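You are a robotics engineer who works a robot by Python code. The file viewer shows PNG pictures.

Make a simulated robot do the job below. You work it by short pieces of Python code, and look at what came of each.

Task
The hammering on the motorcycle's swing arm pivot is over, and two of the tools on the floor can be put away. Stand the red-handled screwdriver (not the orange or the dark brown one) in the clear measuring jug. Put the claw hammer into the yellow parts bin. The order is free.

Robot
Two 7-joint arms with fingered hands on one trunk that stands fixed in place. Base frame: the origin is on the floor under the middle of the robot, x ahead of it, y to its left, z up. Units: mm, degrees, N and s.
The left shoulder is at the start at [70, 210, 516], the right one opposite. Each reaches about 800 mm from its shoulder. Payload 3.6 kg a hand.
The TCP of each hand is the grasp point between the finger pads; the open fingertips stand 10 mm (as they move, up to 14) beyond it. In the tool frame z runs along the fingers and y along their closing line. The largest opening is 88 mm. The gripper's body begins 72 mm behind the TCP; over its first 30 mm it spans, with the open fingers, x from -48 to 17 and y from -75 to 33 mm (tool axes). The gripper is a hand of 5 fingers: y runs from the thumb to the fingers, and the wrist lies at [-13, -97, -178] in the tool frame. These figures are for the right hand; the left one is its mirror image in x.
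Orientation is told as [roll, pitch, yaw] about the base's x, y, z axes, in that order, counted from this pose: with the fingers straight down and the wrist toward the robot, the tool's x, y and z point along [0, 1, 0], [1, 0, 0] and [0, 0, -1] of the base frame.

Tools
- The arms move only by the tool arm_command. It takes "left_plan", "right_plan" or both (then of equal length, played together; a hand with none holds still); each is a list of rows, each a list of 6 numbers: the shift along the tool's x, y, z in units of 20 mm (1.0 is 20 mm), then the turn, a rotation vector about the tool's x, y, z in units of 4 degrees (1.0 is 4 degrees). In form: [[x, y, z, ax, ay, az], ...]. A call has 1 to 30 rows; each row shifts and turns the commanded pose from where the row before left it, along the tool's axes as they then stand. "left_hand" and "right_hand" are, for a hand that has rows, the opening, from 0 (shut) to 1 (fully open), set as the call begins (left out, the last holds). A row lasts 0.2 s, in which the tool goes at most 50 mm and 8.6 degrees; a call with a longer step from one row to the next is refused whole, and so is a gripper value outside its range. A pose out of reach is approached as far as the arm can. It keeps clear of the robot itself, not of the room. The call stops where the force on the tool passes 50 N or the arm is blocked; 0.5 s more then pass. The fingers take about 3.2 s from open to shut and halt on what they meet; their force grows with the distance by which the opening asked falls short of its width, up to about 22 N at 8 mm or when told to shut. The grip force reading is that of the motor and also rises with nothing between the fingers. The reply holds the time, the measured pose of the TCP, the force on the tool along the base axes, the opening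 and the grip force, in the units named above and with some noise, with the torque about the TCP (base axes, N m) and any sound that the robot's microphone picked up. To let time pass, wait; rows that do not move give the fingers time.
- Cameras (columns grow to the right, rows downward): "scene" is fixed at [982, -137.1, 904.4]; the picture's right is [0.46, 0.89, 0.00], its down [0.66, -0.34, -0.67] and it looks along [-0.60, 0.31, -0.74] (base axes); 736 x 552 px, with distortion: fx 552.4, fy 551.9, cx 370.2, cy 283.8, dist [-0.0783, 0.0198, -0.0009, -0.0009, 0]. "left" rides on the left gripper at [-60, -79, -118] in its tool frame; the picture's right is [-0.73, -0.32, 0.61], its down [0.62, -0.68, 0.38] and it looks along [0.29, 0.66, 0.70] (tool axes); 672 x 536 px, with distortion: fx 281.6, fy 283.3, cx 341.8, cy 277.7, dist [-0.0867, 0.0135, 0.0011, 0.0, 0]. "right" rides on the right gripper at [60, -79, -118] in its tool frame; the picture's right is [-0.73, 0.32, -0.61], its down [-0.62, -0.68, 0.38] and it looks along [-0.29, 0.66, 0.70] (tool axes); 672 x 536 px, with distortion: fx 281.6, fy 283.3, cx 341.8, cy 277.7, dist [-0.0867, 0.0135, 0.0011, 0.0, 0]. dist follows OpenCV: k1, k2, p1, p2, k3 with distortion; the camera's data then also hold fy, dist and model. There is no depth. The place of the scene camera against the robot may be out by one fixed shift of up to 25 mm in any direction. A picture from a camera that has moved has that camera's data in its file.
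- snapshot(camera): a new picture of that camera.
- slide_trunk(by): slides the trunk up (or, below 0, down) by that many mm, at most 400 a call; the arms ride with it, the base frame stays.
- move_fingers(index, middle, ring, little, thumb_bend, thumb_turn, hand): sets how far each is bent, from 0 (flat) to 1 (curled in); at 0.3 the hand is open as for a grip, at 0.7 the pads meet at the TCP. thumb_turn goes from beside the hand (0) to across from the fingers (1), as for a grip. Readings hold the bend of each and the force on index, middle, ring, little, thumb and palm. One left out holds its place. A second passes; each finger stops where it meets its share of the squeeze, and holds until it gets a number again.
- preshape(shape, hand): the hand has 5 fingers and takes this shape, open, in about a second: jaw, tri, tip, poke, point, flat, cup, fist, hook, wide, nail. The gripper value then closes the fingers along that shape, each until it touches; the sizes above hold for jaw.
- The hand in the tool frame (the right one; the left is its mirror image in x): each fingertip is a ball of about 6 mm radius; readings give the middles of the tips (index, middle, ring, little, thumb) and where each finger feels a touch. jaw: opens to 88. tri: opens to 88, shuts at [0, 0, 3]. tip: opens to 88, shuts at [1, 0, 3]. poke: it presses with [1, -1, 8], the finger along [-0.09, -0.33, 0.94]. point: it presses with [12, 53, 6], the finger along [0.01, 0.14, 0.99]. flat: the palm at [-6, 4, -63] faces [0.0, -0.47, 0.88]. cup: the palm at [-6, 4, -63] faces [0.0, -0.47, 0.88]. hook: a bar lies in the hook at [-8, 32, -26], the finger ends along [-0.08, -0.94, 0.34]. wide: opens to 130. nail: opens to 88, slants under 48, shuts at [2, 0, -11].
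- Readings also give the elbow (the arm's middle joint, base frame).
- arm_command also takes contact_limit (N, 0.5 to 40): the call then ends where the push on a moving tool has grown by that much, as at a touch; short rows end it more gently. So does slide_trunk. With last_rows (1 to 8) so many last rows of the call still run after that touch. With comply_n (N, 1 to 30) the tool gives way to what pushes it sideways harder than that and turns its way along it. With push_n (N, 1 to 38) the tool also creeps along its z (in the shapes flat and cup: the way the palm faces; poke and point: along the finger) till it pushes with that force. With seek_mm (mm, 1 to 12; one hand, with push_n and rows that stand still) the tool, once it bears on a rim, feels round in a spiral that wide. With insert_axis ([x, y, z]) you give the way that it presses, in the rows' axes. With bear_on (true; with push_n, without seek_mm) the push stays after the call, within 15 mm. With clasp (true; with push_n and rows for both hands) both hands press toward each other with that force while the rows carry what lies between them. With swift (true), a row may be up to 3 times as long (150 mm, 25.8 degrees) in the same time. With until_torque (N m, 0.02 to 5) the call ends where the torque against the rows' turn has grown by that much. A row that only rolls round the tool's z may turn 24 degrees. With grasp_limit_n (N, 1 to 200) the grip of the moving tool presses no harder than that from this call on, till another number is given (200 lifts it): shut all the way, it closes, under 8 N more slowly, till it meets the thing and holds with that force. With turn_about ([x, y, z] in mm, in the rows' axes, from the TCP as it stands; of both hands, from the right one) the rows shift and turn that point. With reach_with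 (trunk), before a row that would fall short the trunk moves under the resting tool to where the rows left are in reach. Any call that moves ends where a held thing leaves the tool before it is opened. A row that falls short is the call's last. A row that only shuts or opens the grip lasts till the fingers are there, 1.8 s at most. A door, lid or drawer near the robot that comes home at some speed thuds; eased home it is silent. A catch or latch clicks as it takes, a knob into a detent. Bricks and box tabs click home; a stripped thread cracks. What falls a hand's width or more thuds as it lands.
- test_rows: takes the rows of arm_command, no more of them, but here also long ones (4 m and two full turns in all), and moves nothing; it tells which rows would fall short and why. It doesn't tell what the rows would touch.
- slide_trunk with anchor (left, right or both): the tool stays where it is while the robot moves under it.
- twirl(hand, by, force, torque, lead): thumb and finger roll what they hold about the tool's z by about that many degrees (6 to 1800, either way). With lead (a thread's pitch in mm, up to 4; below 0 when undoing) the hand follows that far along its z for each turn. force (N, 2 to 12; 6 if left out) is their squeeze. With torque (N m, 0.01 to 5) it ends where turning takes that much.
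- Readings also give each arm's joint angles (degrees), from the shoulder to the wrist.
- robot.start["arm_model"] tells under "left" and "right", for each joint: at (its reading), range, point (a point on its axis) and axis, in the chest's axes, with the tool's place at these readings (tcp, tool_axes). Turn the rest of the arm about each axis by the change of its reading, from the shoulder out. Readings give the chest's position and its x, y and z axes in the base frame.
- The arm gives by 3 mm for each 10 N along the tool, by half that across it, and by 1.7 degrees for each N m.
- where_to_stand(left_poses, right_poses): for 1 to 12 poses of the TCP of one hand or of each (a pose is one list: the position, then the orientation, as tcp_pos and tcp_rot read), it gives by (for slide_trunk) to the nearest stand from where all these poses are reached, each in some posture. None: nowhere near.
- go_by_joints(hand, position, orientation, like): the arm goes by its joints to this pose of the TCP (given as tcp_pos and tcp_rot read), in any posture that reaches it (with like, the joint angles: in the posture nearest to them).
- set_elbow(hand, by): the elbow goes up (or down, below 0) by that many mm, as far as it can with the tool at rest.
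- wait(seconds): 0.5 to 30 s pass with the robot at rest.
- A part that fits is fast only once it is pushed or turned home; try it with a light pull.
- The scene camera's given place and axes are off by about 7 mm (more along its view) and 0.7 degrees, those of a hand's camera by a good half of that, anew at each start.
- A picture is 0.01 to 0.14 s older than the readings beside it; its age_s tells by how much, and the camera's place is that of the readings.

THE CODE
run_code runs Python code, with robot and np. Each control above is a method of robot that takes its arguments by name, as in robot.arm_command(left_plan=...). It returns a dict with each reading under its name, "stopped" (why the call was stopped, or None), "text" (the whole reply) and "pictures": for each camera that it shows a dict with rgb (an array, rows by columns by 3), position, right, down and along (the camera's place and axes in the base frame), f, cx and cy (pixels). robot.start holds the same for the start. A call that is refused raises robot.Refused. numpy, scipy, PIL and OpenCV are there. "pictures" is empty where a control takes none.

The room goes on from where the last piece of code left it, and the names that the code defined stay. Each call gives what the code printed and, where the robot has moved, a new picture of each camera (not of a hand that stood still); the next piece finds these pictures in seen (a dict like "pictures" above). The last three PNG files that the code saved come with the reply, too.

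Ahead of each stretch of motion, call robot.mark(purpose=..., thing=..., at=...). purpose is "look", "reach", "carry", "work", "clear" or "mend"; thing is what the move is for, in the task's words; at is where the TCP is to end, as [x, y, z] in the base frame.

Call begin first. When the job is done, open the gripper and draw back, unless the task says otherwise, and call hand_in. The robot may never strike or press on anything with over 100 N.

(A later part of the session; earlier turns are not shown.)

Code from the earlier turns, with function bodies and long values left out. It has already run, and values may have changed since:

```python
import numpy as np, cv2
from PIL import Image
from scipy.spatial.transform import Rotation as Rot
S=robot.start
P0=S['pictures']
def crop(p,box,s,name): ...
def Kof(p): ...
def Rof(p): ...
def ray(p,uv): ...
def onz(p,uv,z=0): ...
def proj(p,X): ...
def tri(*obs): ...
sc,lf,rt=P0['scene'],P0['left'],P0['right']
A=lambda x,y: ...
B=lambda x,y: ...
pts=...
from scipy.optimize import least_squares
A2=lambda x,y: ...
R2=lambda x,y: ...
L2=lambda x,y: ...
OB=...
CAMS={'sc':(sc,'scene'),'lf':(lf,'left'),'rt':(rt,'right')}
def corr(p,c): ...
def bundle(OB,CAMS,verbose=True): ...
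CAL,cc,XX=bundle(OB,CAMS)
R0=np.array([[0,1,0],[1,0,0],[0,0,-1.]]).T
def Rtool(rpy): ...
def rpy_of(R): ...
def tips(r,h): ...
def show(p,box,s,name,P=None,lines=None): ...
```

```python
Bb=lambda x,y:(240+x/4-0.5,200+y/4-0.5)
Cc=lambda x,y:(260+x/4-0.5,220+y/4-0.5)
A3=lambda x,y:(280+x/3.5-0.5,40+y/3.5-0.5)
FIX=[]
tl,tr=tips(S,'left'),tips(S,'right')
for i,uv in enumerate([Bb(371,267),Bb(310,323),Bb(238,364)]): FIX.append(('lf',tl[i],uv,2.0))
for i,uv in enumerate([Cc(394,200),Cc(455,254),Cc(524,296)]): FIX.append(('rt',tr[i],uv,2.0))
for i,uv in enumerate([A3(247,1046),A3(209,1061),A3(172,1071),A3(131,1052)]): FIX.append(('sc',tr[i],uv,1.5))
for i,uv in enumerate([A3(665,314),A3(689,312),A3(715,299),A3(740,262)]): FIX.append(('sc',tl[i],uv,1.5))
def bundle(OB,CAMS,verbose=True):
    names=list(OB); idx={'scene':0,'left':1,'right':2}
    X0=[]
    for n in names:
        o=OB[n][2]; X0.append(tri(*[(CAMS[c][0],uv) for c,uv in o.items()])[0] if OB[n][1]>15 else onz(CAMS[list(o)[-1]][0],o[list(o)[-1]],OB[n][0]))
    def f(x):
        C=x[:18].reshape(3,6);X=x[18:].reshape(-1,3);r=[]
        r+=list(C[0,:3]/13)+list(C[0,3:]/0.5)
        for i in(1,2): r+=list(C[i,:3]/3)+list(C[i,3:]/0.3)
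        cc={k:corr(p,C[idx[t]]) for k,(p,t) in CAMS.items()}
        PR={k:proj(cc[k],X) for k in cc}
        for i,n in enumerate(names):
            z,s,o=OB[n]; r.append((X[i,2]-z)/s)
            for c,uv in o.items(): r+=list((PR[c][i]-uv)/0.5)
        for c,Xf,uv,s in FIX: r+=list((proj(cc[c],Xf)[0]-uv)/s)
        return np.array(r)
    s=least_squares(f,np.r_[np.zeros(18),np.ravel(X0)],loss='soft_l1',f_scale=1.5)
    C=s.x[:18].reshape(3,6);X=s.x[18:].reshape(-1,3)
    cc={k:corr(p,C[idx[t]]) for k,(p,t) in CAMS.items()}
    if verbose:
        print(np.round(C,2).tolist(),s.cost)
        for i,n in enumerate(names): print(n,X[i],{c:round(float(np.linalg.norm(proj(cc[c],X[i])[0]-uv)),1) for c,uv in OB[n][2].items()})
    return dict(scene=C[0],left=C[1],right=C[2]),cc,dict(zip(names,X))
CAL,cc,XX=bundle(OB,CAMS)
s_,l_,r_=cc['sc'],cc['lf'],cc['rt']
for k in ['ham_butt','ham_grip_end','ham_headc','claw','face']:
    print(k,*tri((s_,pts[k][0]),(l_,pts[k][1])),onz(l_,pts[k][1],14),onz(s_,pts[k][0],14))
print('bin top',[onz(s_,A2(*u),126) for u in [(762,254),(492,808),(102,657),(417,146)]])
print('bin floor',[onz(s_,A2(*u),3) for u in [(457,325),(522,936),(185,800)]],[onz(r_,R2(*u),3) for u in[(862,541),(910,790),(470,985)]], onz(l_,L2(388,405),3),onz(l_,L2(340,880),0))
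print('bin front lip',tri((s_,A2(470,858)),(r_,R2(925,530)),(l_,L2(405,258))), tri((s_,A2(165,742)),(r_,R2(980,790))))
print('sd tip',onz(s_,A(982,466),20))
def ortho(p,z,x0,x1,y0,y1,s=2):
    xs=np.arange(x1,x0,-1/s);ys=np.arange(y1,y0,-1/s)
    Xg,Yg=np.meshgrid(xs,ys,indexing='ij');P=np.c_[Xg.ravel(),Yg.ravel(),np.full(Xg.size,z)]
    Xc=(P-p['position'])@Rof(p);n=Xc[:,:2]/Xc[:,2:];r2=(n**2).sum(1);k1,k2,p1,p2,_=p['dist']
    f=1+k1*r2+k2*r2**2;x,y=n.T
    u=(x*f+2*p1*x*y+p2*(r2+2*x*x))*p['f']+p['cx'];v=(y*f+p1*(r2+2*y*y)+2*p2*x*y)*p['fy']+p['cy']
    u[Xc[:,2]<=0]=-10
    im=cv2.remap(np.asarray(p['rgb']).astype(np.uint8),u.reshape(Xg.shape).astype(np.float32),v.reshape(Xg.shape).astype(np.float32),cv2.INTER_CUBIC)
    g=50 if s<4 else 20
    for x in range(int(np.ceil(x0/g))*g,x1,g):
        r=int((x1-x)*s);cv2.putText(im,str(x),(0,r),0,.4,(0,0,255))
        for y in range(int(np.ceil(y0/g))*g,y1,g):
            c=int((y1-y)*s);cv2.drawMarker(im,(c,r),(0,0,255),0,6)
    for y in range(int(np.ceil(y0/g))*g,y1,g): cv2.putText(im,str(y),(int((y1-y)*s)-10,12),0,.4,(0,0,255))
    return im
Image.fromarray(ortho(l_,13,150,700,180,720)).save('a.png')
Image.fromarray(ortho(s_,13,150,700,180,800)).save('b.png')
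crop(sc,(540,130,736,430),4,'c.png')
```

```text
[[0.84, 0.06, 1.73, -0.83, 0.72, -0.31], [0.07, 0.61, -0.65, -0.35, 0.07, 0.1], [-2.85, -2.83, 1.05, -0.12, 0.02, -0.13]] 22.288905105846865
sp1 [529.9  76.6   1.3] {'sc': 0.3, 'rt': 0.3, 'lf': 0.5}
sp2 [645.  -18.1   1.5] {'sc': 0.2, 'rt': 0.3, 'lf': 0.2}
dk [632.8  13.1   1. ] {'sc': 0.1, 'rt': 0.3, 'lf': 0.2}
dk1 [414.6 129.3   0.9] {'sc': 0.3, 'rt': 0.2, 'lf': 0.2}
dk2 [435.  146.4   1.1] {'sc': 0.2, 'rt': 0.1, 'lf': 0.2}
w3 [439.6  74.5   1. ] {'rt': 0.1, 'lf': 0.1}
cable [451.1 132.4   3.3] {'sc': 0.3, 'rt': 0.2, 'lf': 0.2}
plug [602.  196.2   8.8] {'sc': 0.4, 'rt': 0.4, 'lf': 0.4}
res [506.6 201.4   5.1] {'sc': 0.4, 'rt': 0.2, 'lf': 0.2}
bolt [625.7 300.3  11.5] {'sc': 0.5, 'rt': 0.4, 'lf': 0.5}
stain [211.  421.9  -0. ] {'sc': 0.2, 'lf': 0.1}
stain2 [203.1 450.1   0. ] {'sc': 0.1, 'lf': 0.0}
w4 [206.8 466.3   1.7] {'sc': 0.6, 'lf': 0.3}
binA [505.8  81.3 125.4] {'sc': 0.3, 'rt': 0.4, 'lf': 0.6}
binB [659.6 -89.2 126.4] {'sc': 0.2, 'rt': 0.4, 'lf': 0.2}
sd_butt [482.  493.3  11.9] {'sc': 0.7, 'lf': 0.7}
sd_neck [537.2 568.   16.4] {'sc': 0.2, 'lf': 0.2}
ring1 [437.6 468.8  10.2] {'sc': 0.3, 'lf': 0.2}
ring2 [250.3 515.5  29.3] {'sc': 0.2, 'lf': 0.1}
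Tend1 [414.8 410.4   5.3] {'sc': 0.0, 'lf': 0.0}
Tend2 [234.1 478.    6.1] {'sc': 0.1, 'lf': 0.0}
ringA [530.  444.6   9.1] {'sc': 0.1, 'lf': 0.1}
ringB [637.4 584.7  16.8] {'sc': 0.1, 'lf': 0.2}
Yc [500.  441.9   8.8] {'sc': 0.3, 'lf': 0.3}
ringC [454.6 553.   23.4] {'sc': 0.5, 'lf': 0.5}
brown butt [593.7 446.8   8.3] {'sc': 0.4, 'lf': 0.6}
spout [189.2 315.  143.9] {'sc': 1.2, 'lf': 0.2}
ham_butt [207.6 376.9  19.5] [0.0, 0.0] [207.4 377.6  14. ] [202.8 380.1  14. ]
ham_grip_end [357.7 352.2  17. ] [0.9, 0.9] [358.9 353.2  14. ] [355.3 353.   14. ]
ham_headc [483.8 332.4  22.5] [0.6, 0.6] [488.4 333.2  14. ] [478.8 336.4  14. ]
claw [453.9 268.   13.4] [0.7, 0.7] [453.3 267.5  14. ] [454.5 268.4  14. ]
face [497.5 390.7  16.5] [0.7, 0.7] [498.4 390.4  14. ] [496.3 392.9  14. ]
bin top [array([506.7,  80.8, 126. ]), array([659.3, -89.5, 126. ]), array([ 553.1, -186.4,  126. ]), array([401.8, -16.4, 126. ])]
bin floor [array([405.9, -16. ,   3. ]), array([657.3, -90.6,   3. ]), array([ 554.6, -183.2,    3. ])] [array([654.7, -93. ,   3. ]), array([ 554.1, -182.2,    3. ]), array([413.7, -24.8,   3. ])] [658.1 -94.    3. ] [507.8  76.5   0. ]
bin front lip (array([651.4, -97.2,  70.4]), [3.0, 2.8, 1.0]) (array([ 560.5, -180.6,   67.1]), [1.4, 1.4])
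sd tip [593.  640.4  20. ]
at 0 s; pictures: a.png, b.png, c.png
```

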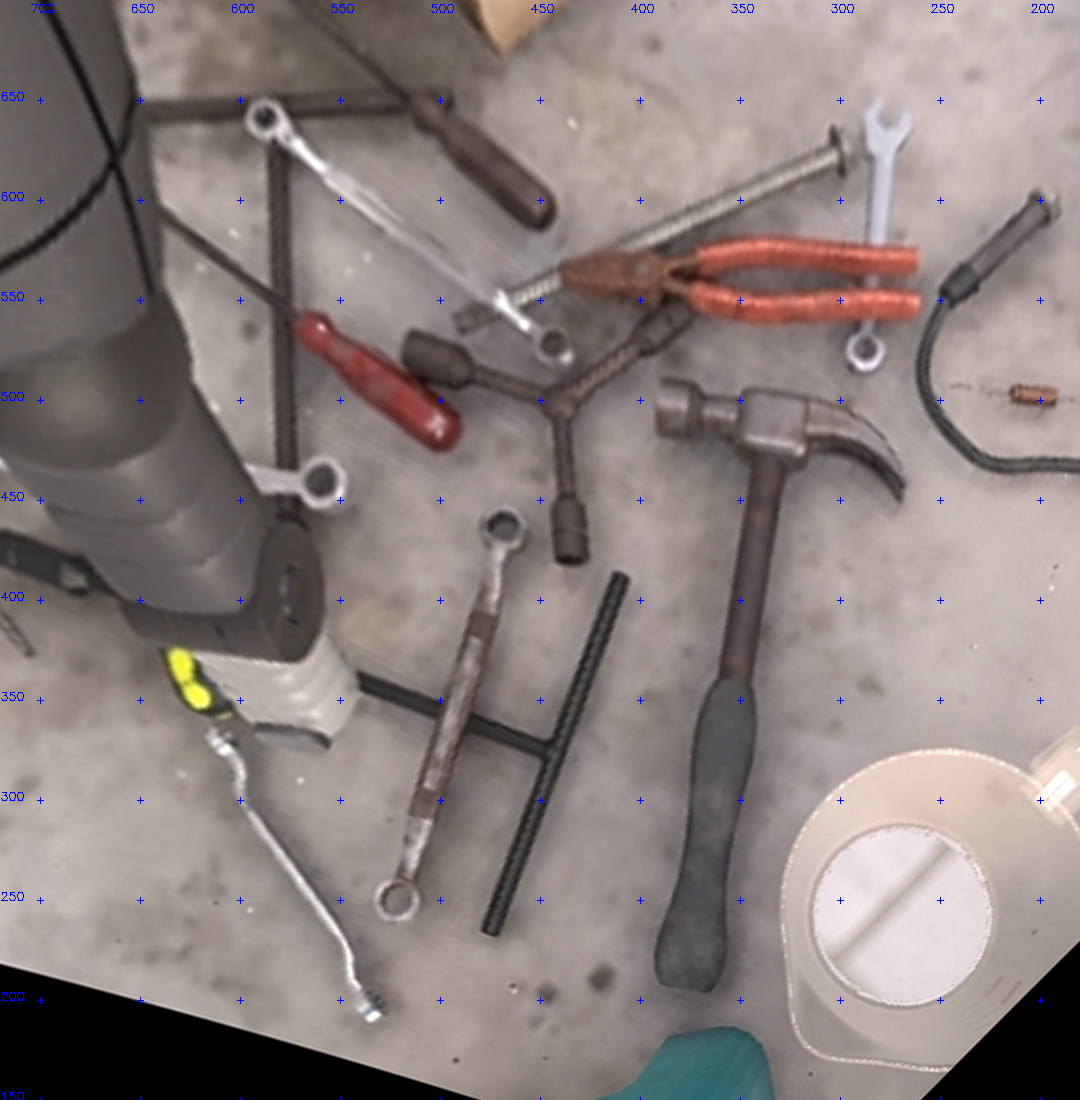

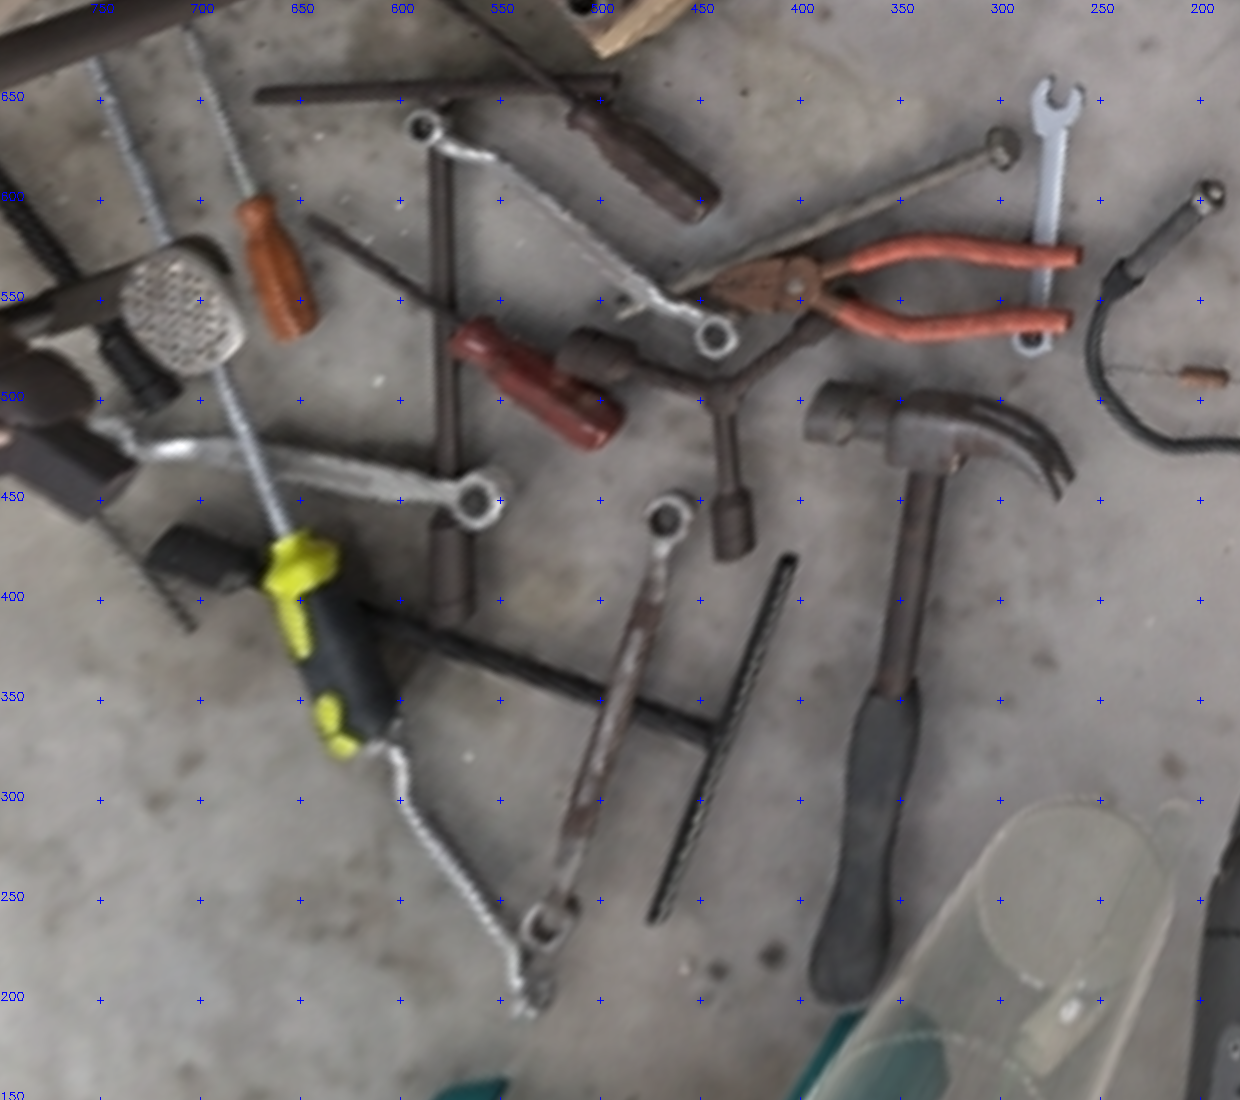

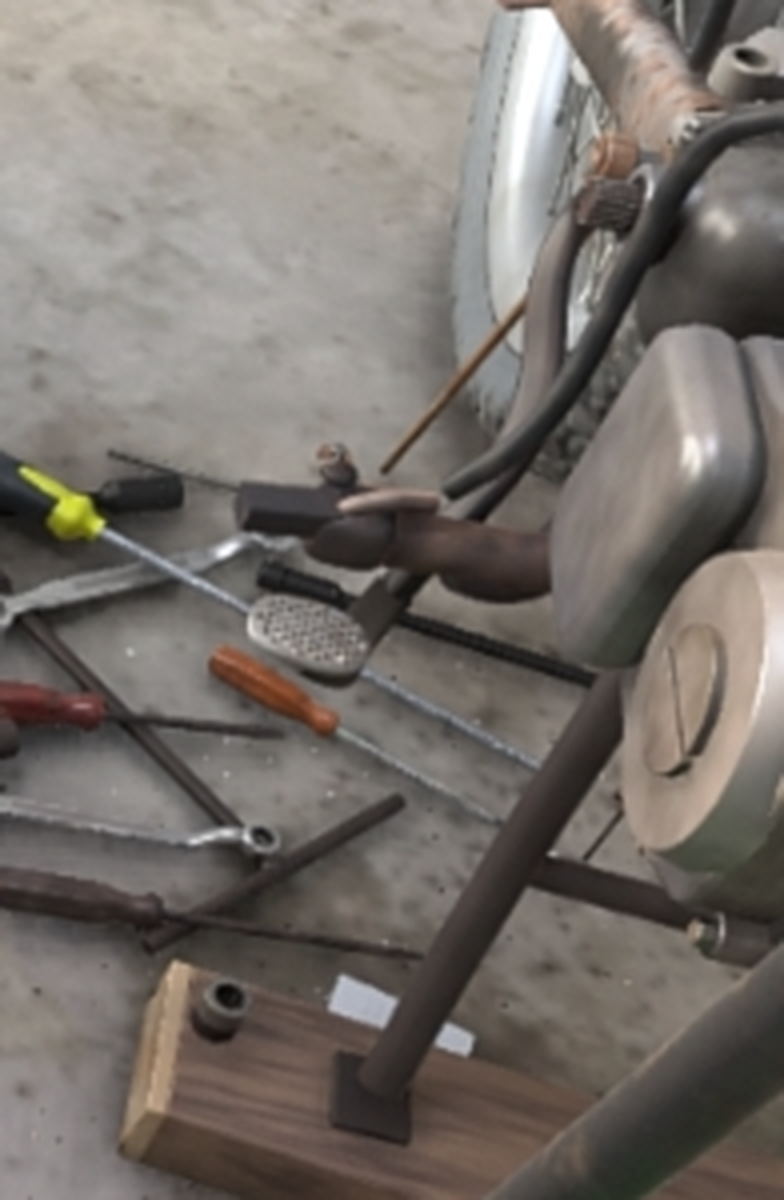

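```python
crop(lf,(170,130,380,320),5,'a.png')
# jug rim fit
rimL=[B(*u) for u in [(806,570),(822,495),(870,432),(940,402),(1010,397),(1100,412),(1170,450),(1215,485),(815,630),(840,680)]]
rimS=[A(*u) for u in [(58,140),(66,172),(95,196),(140,209),(190,207),(230,190),(254,163),(259,138),(70,108),(100,86)]]
botL=[B(*u) for u in [(862,600),(880,545),(930,512),(990,509),(1060,535),(1110,585),(1127,640),(1105,700),(1030,735),(950,720),(885,665)]]
botS=[A(*u) for u in [(150,251),(200,265),(226,300),(105,262)]]
def fitc(obs,x0):
    def f(x): return [np.linalg.norm(onz(p,u,x[2])[:2]-x[:2])-x[3] for p,us in obs for u in us]
    s=least_squares(f,x0); return s.x,s.fun
print('rim',*fitc([(l_,rimL),(s_,rimS)],[243,269,144,58]))
print('bot',*fitc([(l_,botL),(s_,botS)],[243,269,3,45]))
print('stool feet',[onz(s_,A3(*u),0) for u in [(225,565),(400,695),(445,680),(625,580),(660,562)]])
for z in (180,200,220): print('stool top',z,[onz(s_,A3(*u),z) for u in [(245,292),(410,412),(645,300),(470,196)]])
AM=S['arm_model']
def fk(h,q,chest=None):
    m=AM[h];R=np.eye(3);t=np.zeros(3);P=[]
    for i in range(7):
        a=R@np.array(m['axis'][i]);p=R@np.array(m['point'][i])+t;P.append(p)
        Ri=Rot.from_rotvec(a/np.linalg.norm(a)*np.radians(q[i]-m['at'][i])).as_matrix()
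        R=Ri@R;t=Ri@(t-p)+p
    c=np.array([0.7,1.4,513.]) if chest is None else np.array(chest)
    return R@np.array(m['tcp'])+t+c,R@np.array(m['tool_axes']).T,np.array(P)+c
print(fk('left',S['left_joint angles']))
crop(sc,(250,150,380,360),6,'b.png')
crop(sc,(380,0,520,145),7,'c.png')
```

```text
rim [241.9 268.7 143.9  59.2] [-0.3 -0.5  1.1  0.7 -0.   0.4 -0.8 -0.9  0.8  1.3 -0.5  1.1  0.9 -0.1
 -0.5 -1.1 -1.1 -0.4 -0.1 -0.2]
bot [242.6 268.1   7.   45.3] [ 0.1  0.3  0.3 -0.3 -0.3 -0.2 -0.3 -0.4  0.1  0.3 -0.3 -0.2 -1.   0.5
  1.6]
stool feet [array([  5.7, 307.8,   0. ]), array([179.4, 355. ,   0. ]), array([180.2, 389.4,   0. ]), array([147.7, 557.1,   0. ]), array([142.3, 591.1,   0. ])]
stool top 180 [array([-50.1, 353.9, 180. ]), array([118.3, 387. , 180. ]), array([ 76.6, 592.8, 180. ]), array([-92.2, 554.8, 180. ])]
stool top 200 [array([-21.6, 340.3, 200. ]), array([142.2, 372.6, 200. ]), array([101.7, 572.7, 200. ]), array([-62.5, 535.7, 200. ])]
stool top 220 [array([  6.9, 326.8, 220. ]), array([166.1, 358.1, 220. ]), array([126.7, 552.5, 220. ]), array([-32.8, 516.6, 220. ])]
(array([310.7, 381.4, 398.5]), array([[ 0.,  1.,  0.],
       [ 1., -0., -0.],
       [-0.,  0., -1.]]), array([[ 69.8, 143. , 513.5],
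       [ 69.8, 211. , 513.6],
       [ 21.4, 283.2, 543.8],
       [-66.9, 466.3, 618.7],
       [ 30.3, 460.5, 611.3],
       [213.5, 394.1, 576.2],
       [246.7, 394.1, 532.3]]))
at 0 s; pictures: a.png, b.png, c.png
```

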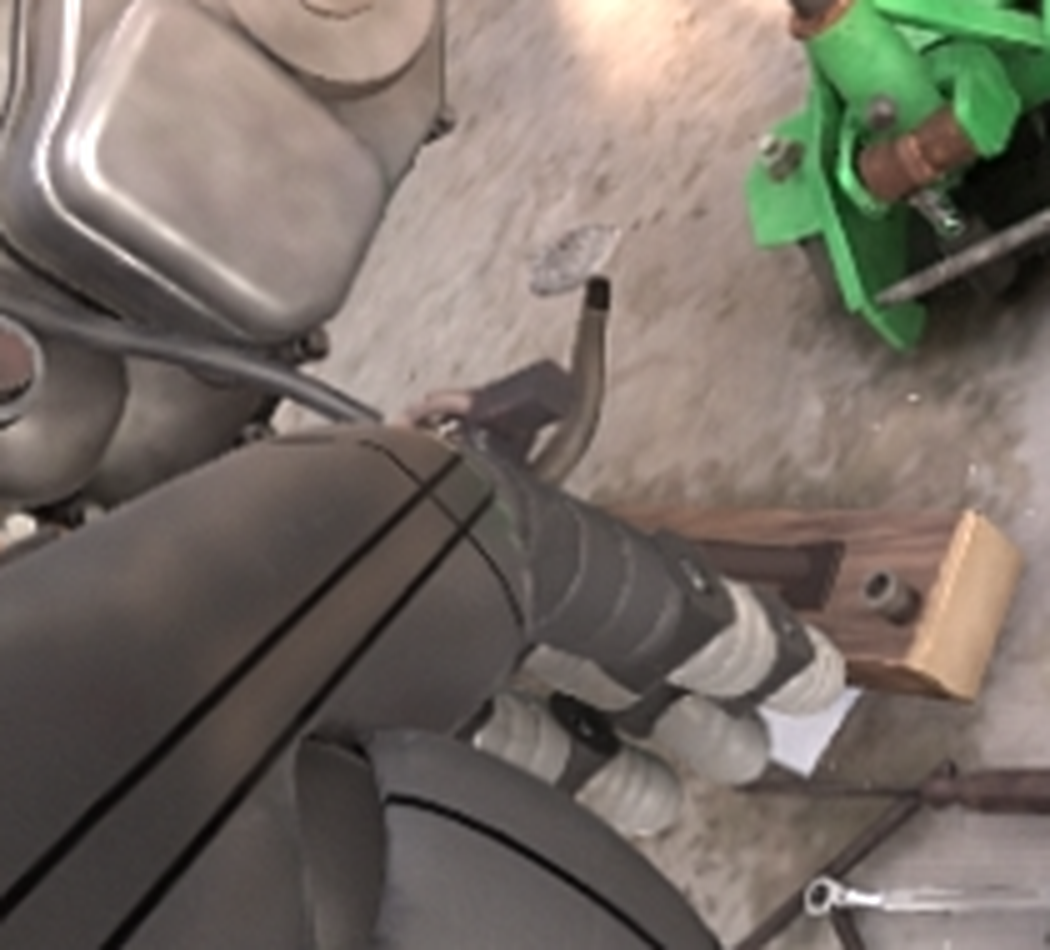

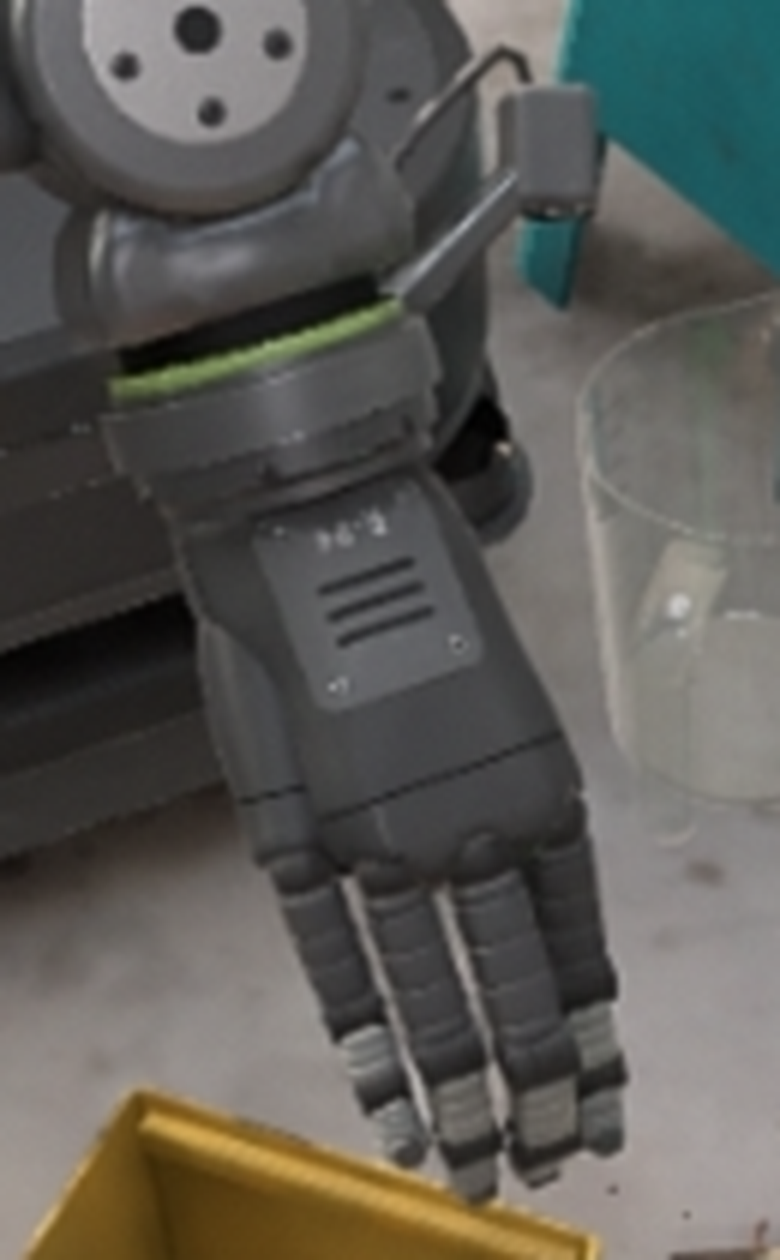

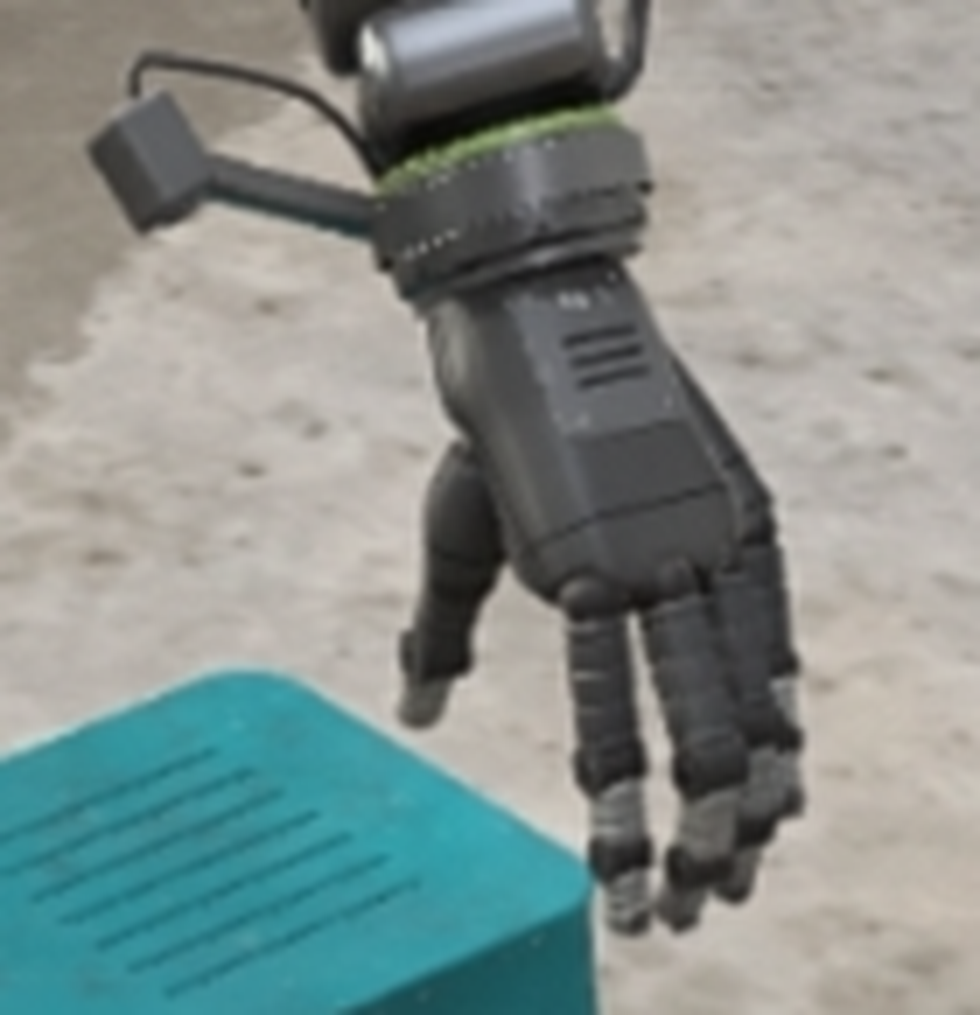

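```python
M1=lambda x,y:(540+x/4-.5,130+y/4-.5); M2=lambda x,y:(170+x/5-.5,130+y/5-.5)
for n,a,b in [('pedal',M1(308,634),M2(573,259)),('peg end',M1(240,505),M2(565,385)),('peg bolt',M1(333,455),M2(447,425)),('cap',M1(683,700),(235,120)),('eng corner',M1(600,662),M2(385,190)),('rod end',M1(385,472),Bb(163,918))]:
    print(n,*tri((s_,a),(l_,b)))
# finger joints in tool frame (left), using the mirrored right hand as second view
def intool(p,r,h,mirror=False):
    R=Rtool(r[h+'_tcp_rot']);q=dict(p);M=np.diag([-1,1,1.]) if mirror else np.eye(3)
    q['position']=M@R.T@(p['position']-np.array(r[h+'_tcp_pos']))
    for k in('right','down','along'): q[k]=M@R.T@p[k]
    return q
cl,cr=intool(s_,S,'left'),intool(s_,S,'right',True)
Hb=lambda x,y:(250+x/6-.5,150+y/6-.5);Hc=lambda x,y:(380+x/7-.5,y/7-.5)
for n,a,b in [('idx MCP',Hc(592,598),Hb(555,800)),('idx PIP',Hc(610,765),Hb(585,985)),('idx DIP',Hc(620,855),Hb(597,1078)),('mid MCP',Hc(672,582),Hb(485,855)),('mid PIP',Hc(710,770),Hb(520,1055)),('mid DIP',Hc(698,865),Hb(547,1150)),('cam',Hc(150,160),Hb(552,150))]:
    print(n,*tri((cl,a),(cr,b)))
def ik(h,pos,R,q0,chest=None,w=0.002,elbow=None):
    lo,hi=np.array(AM[h]['range']).T
    def f(q):
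        p,Rq,P=fk(h,q,chest)
        return np.r_[p-pos,np.degrees(Rot.from_matrix(Rq@R.T).as_rotvec())*3,w*(q-q0)]
    s=least_squares(f,np.clip(q0,lo+.1,hi-.1),bounds=(lo,hi)); return s.x,np.linalg.norm(s.fun[:6])
def allik(h,pos,R,n=25,chest=None):
    lo,hi=np.array(AM[h]['range']).T;rng=np.random.default_rng(0);out=[]
    for i in range(n):
        q,e=ik(h,np.array(pos,float),R,rng.uniform(lo,hi)*.7+.3*(lo+hi)/2,chest)
        if e<1: out.append((min((q-lo).min(),(hi-q).min()),q,fk(h,q,chest)[2][3]))
    return sorted(out,key=lambda t:-t[0])
def Ryt(yaw,tilt=0,roll=0):
    # tilt>0: fingers point toward tool +x side (hand leans to -x); roll about the held axis
    return Rtool([0,0,yaw])@Rot.from_euler('x',roll,degrees=True).as_matrix()@Rot.from_euler('y',tilt,degrees=True).as_matrix()
print(Ryt(-36.5,40).round(2).tolist())
for n,p,R in [('sd',(522,548,14),Ryt(-36.5,40)),('ham-99',(425,342,15),Ryt(-99)),('ham81',(425,342,15),Ryt(81)),('bin42 back',(505,-25,45),Ryt(42,-18)),('bin42 front',(555,-80,60),Ryt(42,32)),('bin-138 front',(555,-80,60),Ryt(-138,-32)),('bin-138 back',(505,-25,45),Ryt(-138,18))]+[('jug%d'%y,(242,268,110),Ryt(y,-20)) for y in(-120,-90,-60,-36,0)]:
    o=allik('left',p,R); print(n,len(o))
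    for t in o[:3]: print('   ',round(t[0]),t[1],t[2])
```

```text
pedal [688.3 430.7 305.6] [0.4, 0.4]
peg end [628.3 450.4 307.9] [1.6, 1.6]
peg bolt [634.5 486.1 324.7] [1.3, 1.3]
cap [808.6 428.5 399.3] [0.7, 0.7]
eng corner [764.6 474.7 344.5] [2.3, 2.3]
rod end [465.4 853.8   2.2] [0.4, 0.4]
idx MCP [ -9.9  23.4 -68.2] [2.0, 2.0]
idx PIP [ -8.   38.8 -31.6] [0.0, 0.0]
idx DIP [ -6.6  46.4 -11.2] [0.5, 0.5]
mid MCP [  8.1  29.9 -70. ] [0.6, 0.6]
mid PIP [ 11.6  50.  -32.1] [0.7, 0.7]
mid DIP [ 9.5 56.2 -9.4] [1.0, 1.0]
cam [ -64.2  -88.3 -132.5] [0.2, 0.2]
[[0.46, 0.8, 0.38], [0.62, -0.59, 0.52], [0.64, 0.0, -0.77]]
sd 23
    49 [ 31.7  56.9 -70.7  50.5  38.9   7.2 -10.7] [178.3 453.3 357.2]
    48 [ 31.   56.8 -69.1  50.5  35.1   6.9  -7.8] [177.1 453.  355.9]
    48 [ 25.2  55.1 -56.3  50.5  -6.3   5.9  25.8] [167.7 449.  344.2]
ham-99 19
    25 [  56.9   52.7 -103.2   59.7  -41.7   56.5   59.5] [240.9 438.1 394.9]
    21 [ 50.1  53.2 -90.3  59.7 -50.9  59.6  63. ] [228.8 439.4 381.3]
    21 [ 48.9  53.2 -88.   59.7 -52.4  60.2  63.5] [226.7 439.4 378.8]
ham81 19
    5 [  3.4  -9.4  16.6  91.2 -43.8 -76.5  67.9] [116.1 169.6 211.8]
    0 [ 80.9 -23.  145.9  91.2 -83.7   5.1  10.2] [351.2 106.2 444.5]
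    0 [  59.    47.3 -109.5   91.2   38.5  -81.   149.1] [260.7 417.9 388.3]
bin42 back 15
    7 [  8.6 -16.2 -28.2  76.3 137.3  66.9 -95. ] [139.1 112.5 230. ]
    4 [ 18.8  -3.5 -48.2  76.3 -26.3 -76.6  99.7] [186.7 171.2 231.3]
    2 [  57.5    5.7 -106.2   76.3 -160.    79.   -37.5] [325.5 213.8 341.7]
bin42 front 0
bin-138 front 0
bin-138 back 13
    27 [  67.6    4.2 -117.    41.8  -34.    54.4   46.6] [349.5 207.6 384.4]
    22 [ 61.4   6.1 -99.   41.8 -54.4  59.1  52.4] [338.5 215.5 362.8]
    22 [ 61.1   6.2 -98.1  41.8 -55.5  59.4  52.6] [337.8 215.7 361.6]
jug-120 18
    8 [ 44.8  69.2 -84.3 111.1 -76.8  73.4  98.3] [167.8 487.6 419.7]
    0 [ 26.9  67.2 -62.5 111.1  98.2 -80.6 -80.3] [146.4 483.9 392.9]
    0 [ 94.1 -15.  147.  111.1  68.3  62.8  -8.5] [371.1 146.6 511.1]
jug-90 14
    27 [ 34.1  78.7 -77.4 113.6 -69.1  54.2 109.4] [124.6 506.3 444.7]
    24 [ 20.3  77.6 -61.7 113.6 108.2 -57.2 -69.3] [114.4 505.2 433.5]
    14 [ -5.6  70.5 -29.7 113.6 100.6 -67.2 -66.4] [ 83.7 495.5 396.1]
jug-60 19
    25 [-36.7  78.8  -9.  119.3 -73.6  38.3 127.3] [ 54.7 511.1 445.5]
    25 [-33.4  81.5 -14.  119.3 -70.8  35.5 125.9] [ 64.8 513.5 455.1]
    25 [ 19.6  87.5 -71.4 119.3 118.  -28.6 -59.8] [ 92.3 516.3 478.5]
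jug-36 18
    19 [ -44.2   96.8  -20.3  125.4 -136.3   -3.  -149. ] [107.8 516.7 514.2]
    19 [-39.1  95.5 -24.5 125.4  14.2   2.2  59.9] [101.4 517.5 511. ]
    19 [-29.8  94.1 -32.9 125.4 -28.5   2.5 101.9] [ 94.  518.1 507.3]
jug0 16
    9 [-49.2  10.3  25.3 134.8  51.8 -57.2 -11. ] [-139.7  278.1  297.9]
    9 [-50.3  12.5  24.3 134.8  51.7 -55.1  -9.1] [-141.4  289.6  303.5]
    9 [-52.6  17.6  22.3 134.8  51.  -50.7  -4.6] [-143.1  314.3  316.3]
at 0 s; pictures: none, as the robot has not moved
```

```python
from scipy.spatial.transform import Slerp
def track(h,q,poses,n=12,chest=None,pr=True):
    p0,Ra,_=fk(h,q,chest)
    for p1,Rb in poses:
        sl=Slerp([0,1],Rot.from_matrix([Ra,Rb]));em=0
        for t in np.linspace(0,1,n+1)[1:]:
            q,e=ik(h,p0+(np.array(p1)-p0)*t,sl(t).as_matrix(),q,chest,w=0.02);em=max(em,e)
        if pr: print(np.array(p1),q,'elbow',fk(h,q,chest)[2][3],'err',round(em,1))
        p0,Ra=np.array(p1,float),Rb
    return q
print(Ryt(-99,0,12).round(2).tolist())
d=np.array([0.594,0.804,0]);Rg=Ryt(-36.5,40);G=np.array([522,548,14.])
PRE=G+np.array([0,0,105])-d*35
q0=np.array(S['left_joint angles'])
print('rows from start');track('left',q0,[(PRE,Rg),(G,Rg)])
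for like in ([25,65,-56,70,-6,6,26],[25,65,-56,70,-50,10,70],[45,75,-80,70,-10,10,20]):
    qp,e=ik('left',PRE,Rg,np.array(like,float),w=0.02);print('like',like,qp,e,fk('left',qp)[2][3])
    for t in np.linspace(0,1,6):
        p,R,P=fk('left',q0+(qp-q0)*t);print('    ',p,rpy_of(R),P[3],P[5])
    track('left',qp,[(G,Rg),(PRE,Rg),((380,400,270),Ryt(-65,10)),((225,268,280),Ryt(-90,-20)),((225,268,110),Ryt(-90,-18)),((245,268,200),Ryt(-90,-18)),((415,344,100),Ryt(-99,0,12)),((415,344,13),Ryt(-99,0,12)),((430,330,230),Ryt(-99,0,12)),((470,160,240),Ryt(-35,-5,12)),((520,-50,200),Ryt(32,-18,12)),((520,-50,40),Ryt(32,-18,12))])
```

```text
[[0.99, -0.15, 0.03], [-0.16, -0.97, 0.21], [0.0, -0.21, -0.98]]
rows from start
[501.2 519.9 119. ] [ 37.2  77.8 -75.4  86.2  -4.3 -11.1  39.3] elbow [131.7 504.9 444.8] err 0.0
[522. 548.  14.] [ 23.6  54.5 -52.7  50.5 -19.2   6.2  36.4] elbow [165.2 447.5 340.7] err 0.0
like [25, 65, -56, 70, -6, 6, 26] [ 27.2  76.9 -63.   86.1   5.7 -11.1  26.5] 0.01321833916234007 [124.9 504.  435.9]
     [310.7 381.4 398.5] [-0.  -0.1 -0. ] [-66.9 466.3 618.7] [213.5 394.1 576.2]
     [382.9 436.4 382.8] [ 8.2 -7.3 -3.6] [-16.9 493.  602.3] [263.6 431.  546.9]
     [442.6 480.8 346.8] [ 17.3 -11.3  -9.2] [ 30.4 510.6 573.8] [308.6 461.1 497.9]
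     [485.  511.2 289.3] [ 26.7 -11.4 -16.8] [ 71.5 518.4 534.9] [342.9 482.5 431.4]
     [505.9 524.6 212. ] [ 34.8  -7.5 -26. ] [103.7 516.2 487.9] [361.6 493.6 351.3]
     [501.2 519.9 119. ] [ 40.   -0.  -36.5] [124.9 504.  435.9] [361.  493.4 263.3]
[522. 548.  14.] [ 25.6  55.3 -57.4  50.5  -2.4   5.9  22.6] elbow [168.5 449.4 345.2] err 0.0
[501.2 519.9 119. ] [ 26.8  76.9 -62.6  86.1   6.1 -11.1  26. ] elbow [124.6 504.  435.5] err 0.0
[380 400 270] [ 57.3 101.3 -74.9 113.9 121.4 -45.3 -72.4] elbow [ 46.6 517.3 537.9] err 0.1
[225 268 280] [ 53.7  97.7 -72.5 134.8 123.6 -68.2 -58.8] elbow [ 64.1 518.7 529. ] err 0.0
[225 268 110] [ 39.6  81.8 -86.5 117.5 110.4 -48.7 -72.1] elbow [117.4 510.6 459.5] err 0.0
[245 268 200] [ 47.8  89.  -79.3 126.1 115.3 -59.4 -64.5] elbow [ 98.6 517.2 495.3] err 0.0
[415 344 100] [ 50.5  66.6 -78.6  89.1 102.1 -61.  -87.4] elbow [187.8 481.3 424.4] err 0.0
[415 344  13] [ 43.8  56.9 -80.1  73.6 103.5 -54.6 -97. ] elbow [206.1 452.5 379.4] err 0.0
[430 330 230] [ 62.8  71.7 -72.9 100.  104.8 -75.6 -76. ] elbow [182.9 493.5 465.6] err 0.0
[470 160 240] [ 65.4  54.6 -75.2 113.3  69.3 -65.7  25.2] elbow [255.5 444.8 437.6] err 0.0
[520 -50 200] [ 73.   13.7 -93.6  93.3  43.2 -81.  124.9] elbow [361.1 255.3 423.4] err 0.0
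[520 -50  40] [  58.6    6.5 -101.8   70.3   31.   -62.5  126.6] elbow [329.8 217.5 348.3] err 0.0
like [25, 65, -56, 70, -50, 10, 70] [ 45.   78.  -84.9  86.1 -11.4 -11.3  48.4] 0.06695379187769784 [136.7 505.2 450.9]
     [310.7 381.4 398.5] [-0.  -0.1 -0. ] [-66.9 466.3 618.7] [213.5 394.1 576.2]
     [380.2 445.8 377.9] [ 6.8 -8.4  0.4] [-23.4 493.1 595.2] [258.3 436.4 539.9]
     [434.9 496.7 337.2] [ 15.4 -13.2  -3.1] [ 20.5 510.7 565.6] [298.8 469.  485.2]
     [474.4 526.9 278.2] [ 25.1 -13.7 -11. ] [ 63.  518.6 530.8] [330.9 489.4 416.7]
     [497.4 533.6 204. ] [ 34.2  -9.2 -22.5] [102.2 516.6 492.1] [351.9 497.2 340.6]
     [501.2 519.9 119. ] [ 40.   -0.  -36.5] [136.7 505.2 450.9] [360.9 493.5 263.2]
[522. 548.  14.] [ 22.   53.7 -48.6  50.5 -32.2   6.8  46.9] elbow [162.5 445.5 336.6] err 0.0
[501.2 519.9 119. ] [ 42.9  78.  -82.3  86.2  -9.4 -11.2  45.9] elbow [135.4 505.1 449.3] err 0.0
[380 400 270] [ 86.7 101.  -99.9 114.  115.3 -50.5 -68.7] elbow [ 39.1 517.6 510.8] err 0.1
[225 268 280] [ 82.8  97.4 -99.5 134.8 121.4 -71.5 -56.6] elbow [ 58.3 518.9 510.6] err 0.0
[225 268 110] [  66.1   81.  -115.3  117.5  114.2  -44.9  -74.3] elbow [132.2 510.  472.9] err 0.0
[245 268 200] [  75.9   89.  -107.7  126.1  115.6  -58.9  -64.7] elbow [ 99.9 517.2 497.4] err 0.0
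[415 344 100] [  71.3   66.2 -106.6   89.1  112.3  -52.7  -90.5] elbow [208.6 480.5 458.5] err 0.0
[415 344  13] [  59.8   56.5 -105.8   73.6  118.2  -45.9 -101.3] elbow [232.7 451.3 410.5] err 0.0
[430 330 230] [  85.9   72.1 -101.3  100.   111.5  -68.5  -78.4] elbow [190.7 494.1 499.9] err 0.0
[470 160 240] [  88.6   54.7 -103.6  113.3   75.3  -52.4   30.1] elbow [269.8 445.1 502.5] err 0.0
[520 -50 200] [ 73.5  13.6 -94.2  93.3  43.5 -80.7 125.3] elbow [361.7 255.2 425.4] err 0.0
[520 -50  40] [  58.9    6.4 -102.3   70.3   31.3  -62.3  127. ] elbow [330.6 217.2 349.7] err 0.0
like [45, 75, -80, 70, -10, 10, 20] [ 36.2  77.7 -74.2  86.1  -3.3 -11.1  38.1] 0.01520054794968322 [131.  504.8 443.9]
     [310.7 381.4 398.5] [-0.  -0.1 -0. ] [-66.9 466.3 618.7] [213.5 394.1 576.2]
     [381.5 441.6 380.5] [ 7.5 -7.9 -1.5] [-20.4 493.  598.9] [260.8 433.9 543.5]
     [438.5 489.8 342.3] [ 16.4 -12.3  -6. ] [ 25.  510.6 570.1] [303.3 465.6 491.7]
     [479.2 520.5 284.2] [ 26.  -12.6 -13.7] [ 66.7 518.5 533.5] [336.4 486.8 424.3]
     [501.2 530.4 208.3] [ 34.6  -8.3 -24.1] [102.7 516.5 490.8] [356.3 496.1 346.2]
     [501.2 519.9 119. ] [ 40.    0.  -36.5] [131.  504.8 443.9] [361.  493.4 263.3]
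[522. 548.  14.] [ 23.8  54.6 -53.2  50.5 -17.4   6.1  35. ] elbow [165.6 447.7 341.2] err 0.0
[501.2 519.9 119. ] [ 34.9  77.6 -72.6  86.2  -2.2 -11.1  36.6] elbow [130.2 504.7 442.9] err 0.0
[380 400 270] [ 71.3 100.8 -86.7 114.  118.3 -47.7 -70.5] elbow [ 42.7 517.7 524.9] err 0.1
[225 268 280] [ 67.7  97.3 -85.4 134.8 122.5 -69.8 -57.7] elbow [ 61.2 518.9 520. ] err 0.0
[225 268 110] [  52.4   81.7 -100.4  117.5  112.   -46.9  -73. ] elbow [124.2 510.5 465.7] err 0.0
[245 268 200] [ 61.3  89.  -92.9 126.1 115.4 -59.1 -64.6] elbow [ 99.2 517.2 496.3] err 0.0
[415 344 100] [ 60.6  66.9 -92.1  89.1 106.8 -56.9 -88.6] elbow [197.4 481.9 441.1] err 0.0
[415 344  13] [ 51.8  57.2 -92.8  73.6 110.4 -50.2 -98.7] elbow [218.9 453.2 395.1] err 0.0
[430 330 230] [ 73.8  72.3 -86.4 100.  107.9 -72.2 -77. ] elbow [186.4 494.5 482.2] err 0.0
[470 160 240] [ 76.2  55.5 -88.4 113.3  72.1 -59.5  27.6] elbow [262.2 447.3 467.9] err 0.0
[520 -50 200] [ 73.   13.7 -93.6  93.3  43.2 -81.  124.9] elbow [361.1 255.3 423.4] err 0.0
[520 -50  40] [  58.6    6.5 -101.8   70.3   31.   -62.5  126.6] elbow [329.8 217.5 348.3] err 0.0
at 0 s; pictures: none, as the robot has not moved
```

```python
from scipy.interpolate import CubicSpline, PchipInterpolator
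from scipy.spatial.transform import RotationSpline
CMD={h:(np.array(S[h+'_tcp_pos'],float),Rtool(S[h+'_tcp_rot'])) for h in('left','right')}
def path(h,wps,step=35,rstep=6.5,n=None,ease=True):
    P=np.array([CMD[h][0]]+[np.array(w[0],float) for w in wps]);Rs=Rot.from_matrix([CMD[h][1]]+[w[1] for w in wps])
    seg=[max(np.linalg.norm(P[i+1]-P[i])/step,np.degrees((Rs[i].inv()*Rs[i+1]).magnitude())/rstep,1e-3) for i in range(len(wps))]
    T=np.r_[0,np.cumsum(seg)];f=PchipInterpolator(T,P);g=Slerp(T,Rs)
    if n is None: n=max(1,int(np.ceil(T[-1]+(2 if ease and T[-1]>2 else 0))))
    w=np.ones(n)
    if ease and n>=5: w[0]=w[-1]=.35;w[1]=w[-2]=.75
    ts=np.clip(np.cumsum(w)/w.sum()*T[-1],0,T[-1])
    return [(f(t),g(t).as_matrix()) for t in ts]
def rows(h,ps):
    p,R=CMD[h];out=[]
    for p1,R1 in ps:
        out.append([float(v) for v in np.r_[R.T@(p1-p)/20,np.degrees(Rot.from_matrix(R.T@R1).as_rotvec())/4]]);p,R=p1,R1
    return out
def rep(r,h='left',full=True):
    print('t',r['t'],'stopped',r['stopped'])
    for k in ['tcp_pos','tcp_rot','force','ft_torque','gripper_width','gripper_force']+(['bend','finger forces','fingertips','joint angles','elbow'] if full else []): print(' ',k,r.get(h+'_'+k))
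    for k in r:
        if k not in S: print(' ',k,r[k])
    print('  chest',r.get('chest position'),' cmd',CMD[h][0],rpy_of(CMD[h][1]))
def run(L=None,Rr=None,**kw):
    global last
    a={}
    if L: a['left_plan']=rows('left',L)
    if Rr: a['right_plan']=rows('right',Rr)
    last=r=robot.arm_command(**a,**kw)
    for h,ps in(('left',L),('right',Rr)):
        if ps: CMD[h]=ps[-1] if not r['stopped'] else (np.array(r[h+'_tcp_pos'],float),Rtool(r[h+'_tcp_rot']))
    return r
def cam(name,pics=None): return corr((pics or seen)[name],CAL[name])
L=path('left',[(PRE,Rg)])
print(len(L),robot.test_rows(left_plan=rows('left',L+[(G,Rg)]))['text'])
robot.mark(purpose='reach',thing='red-handled screwdriver',at=[float(v) for v in G])
r=robot.preshape(shape='tri',hand='left');rep(r);rTri=r
pTri={c:robot.snapshot(camera=c)['pictures'][c] for c in('scene','left')}
r=run(L,left_hand=0.45);rep(r)
crop(pTri['scene'],(400,20,520,145),7,'a.png')
```

```text
13 every row is in reach
left fingertips at the last pose, as now bent (base frame): [[560.0, 517.0, 11.0], [567.0, 525.0, 20.0], [572.0, 533.0, 31.0], [571.0, 533.0, 52.0], [482.0, 578.0, 15.0]]
t 0.9 stopped None
  tcp_pos [312.1, 380.7, 399.6]
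  tcp_rot [-0.2, 0.2, 0.0]
  force [-0.1, -0.7, 0.1]
  ft_torque [0.01, 0.01, -0.03]
  gripper_width 86.2
  gripper_force 0.0
  bend [0.31, 0.3, 0.92, 0.92, 0.3, 0.97]
  finger forces [0.0, 0.0, 0.0, 0.0, 0.0, 0.0]
  fingertips [[-7.2, 48.7, 1.8], [7.4, 49.6, 2.2], [21.1, -6.4, -41.7], [30.9, -8.0, -46.7], [-0.7, -49.8, 1.0]]
  joint angles [58.0, 128.3, -54.7, 143.9, 92.0, -45.7, 28.0]
  elbow [-67.5, 466.8, 620.1]
  chest [0.7, 1.4, 516.0]  cmd [311.4 381.1 397.6] [-0.1  0.1  0. ]
t 4.2 stopped None
  tcp_pos [502.4, 520.2, 120.1]
  tcp_rot [40.0, 0.2, -36.3]
  force [0.0, 0.3, -0.9]
  ft_torque [-0.04, -0.02, -0.01]
  gripper_width 39.7
  gripper_force 0.0
  bend [0.52, 0.52, 0.95, 0.96, 0.52, 1.0]
  finger forces [0.0, 0.0, 0.0, 0.0, 0.0, 0.0]
  fingertips [[-6.8, 25.9, 2.8], [6.5, 25.4, 2.9], [19.7, -5.3, -45.6], [30.9, -7.5, -51.5], [-0.1, -26.6, 2.0]]
  joint angles [38.3, 78.1, -76.5, 86.5, -4.4, -11.5, 39.6]
  elbow [129.4, 507.8, 450.4]
  left joints allow a turn about the tool's z of [0.0, -360.0]
  chest [1.1, 1.6, 516.0]  cmd [501.2 519.9 119. ] [ 40.    0.  -36.5]
at 4 s; pictures: scene, left, a.png
```

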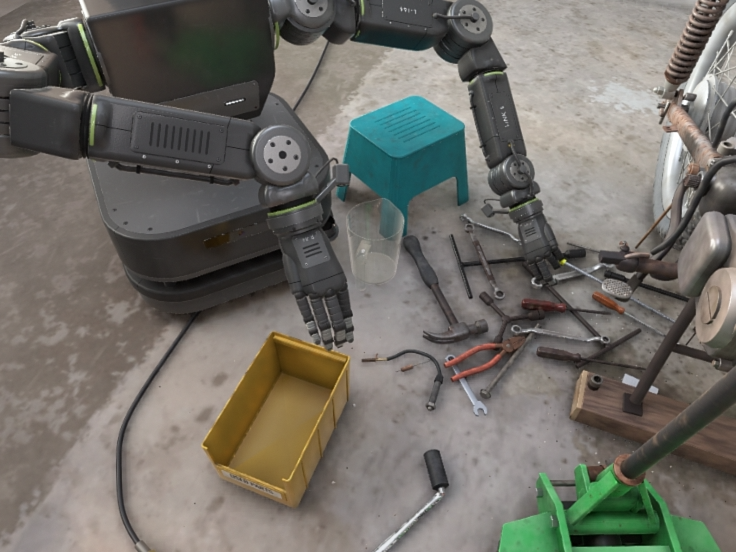

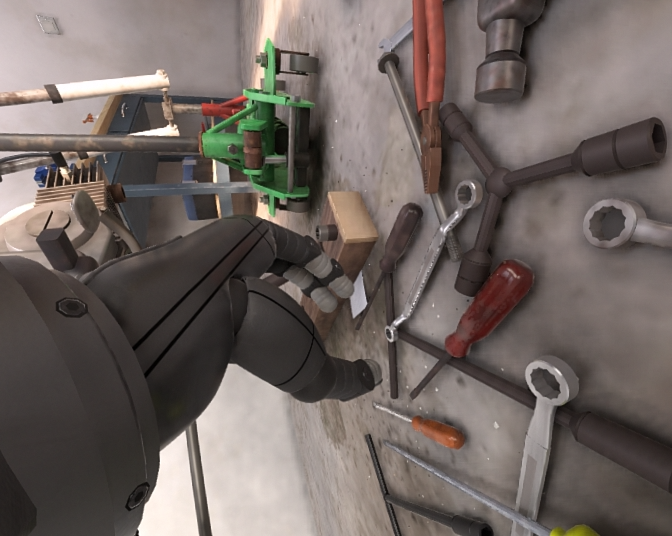

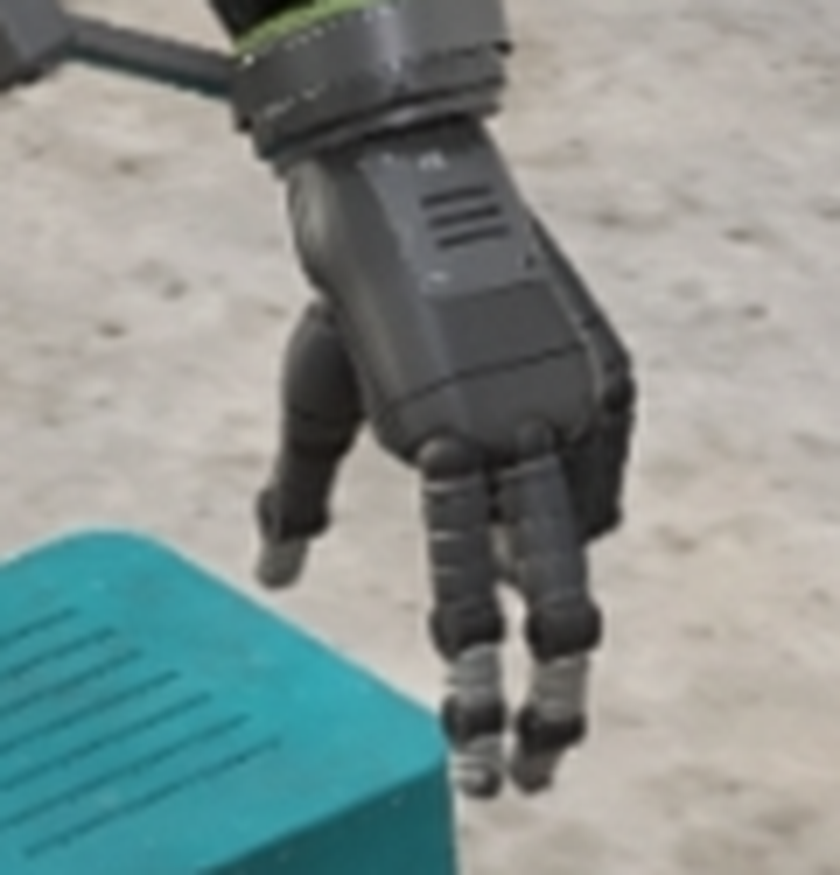

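```python
P1=dict(seen);r1=last
l1=cam('left')
show(l1,(390,220,600,420),5.5,'a.png',[XX[k] for k in('sd_butt','sd_neck','ringC','ringB','ring1')]+[[593,640,20]])
show(l1,(370,0,672,270),4,'c.png',[XX[k] for k in('ringA','Yc','ring1','bolt','brown butt')])
Image.fromarray(np.hstack([ortho(c,14,440,620,470,650,4) for c in(l1,l_)])).save('b.png')
```

```text
at 4 s; pictures: a.png, c.png, b.png
```

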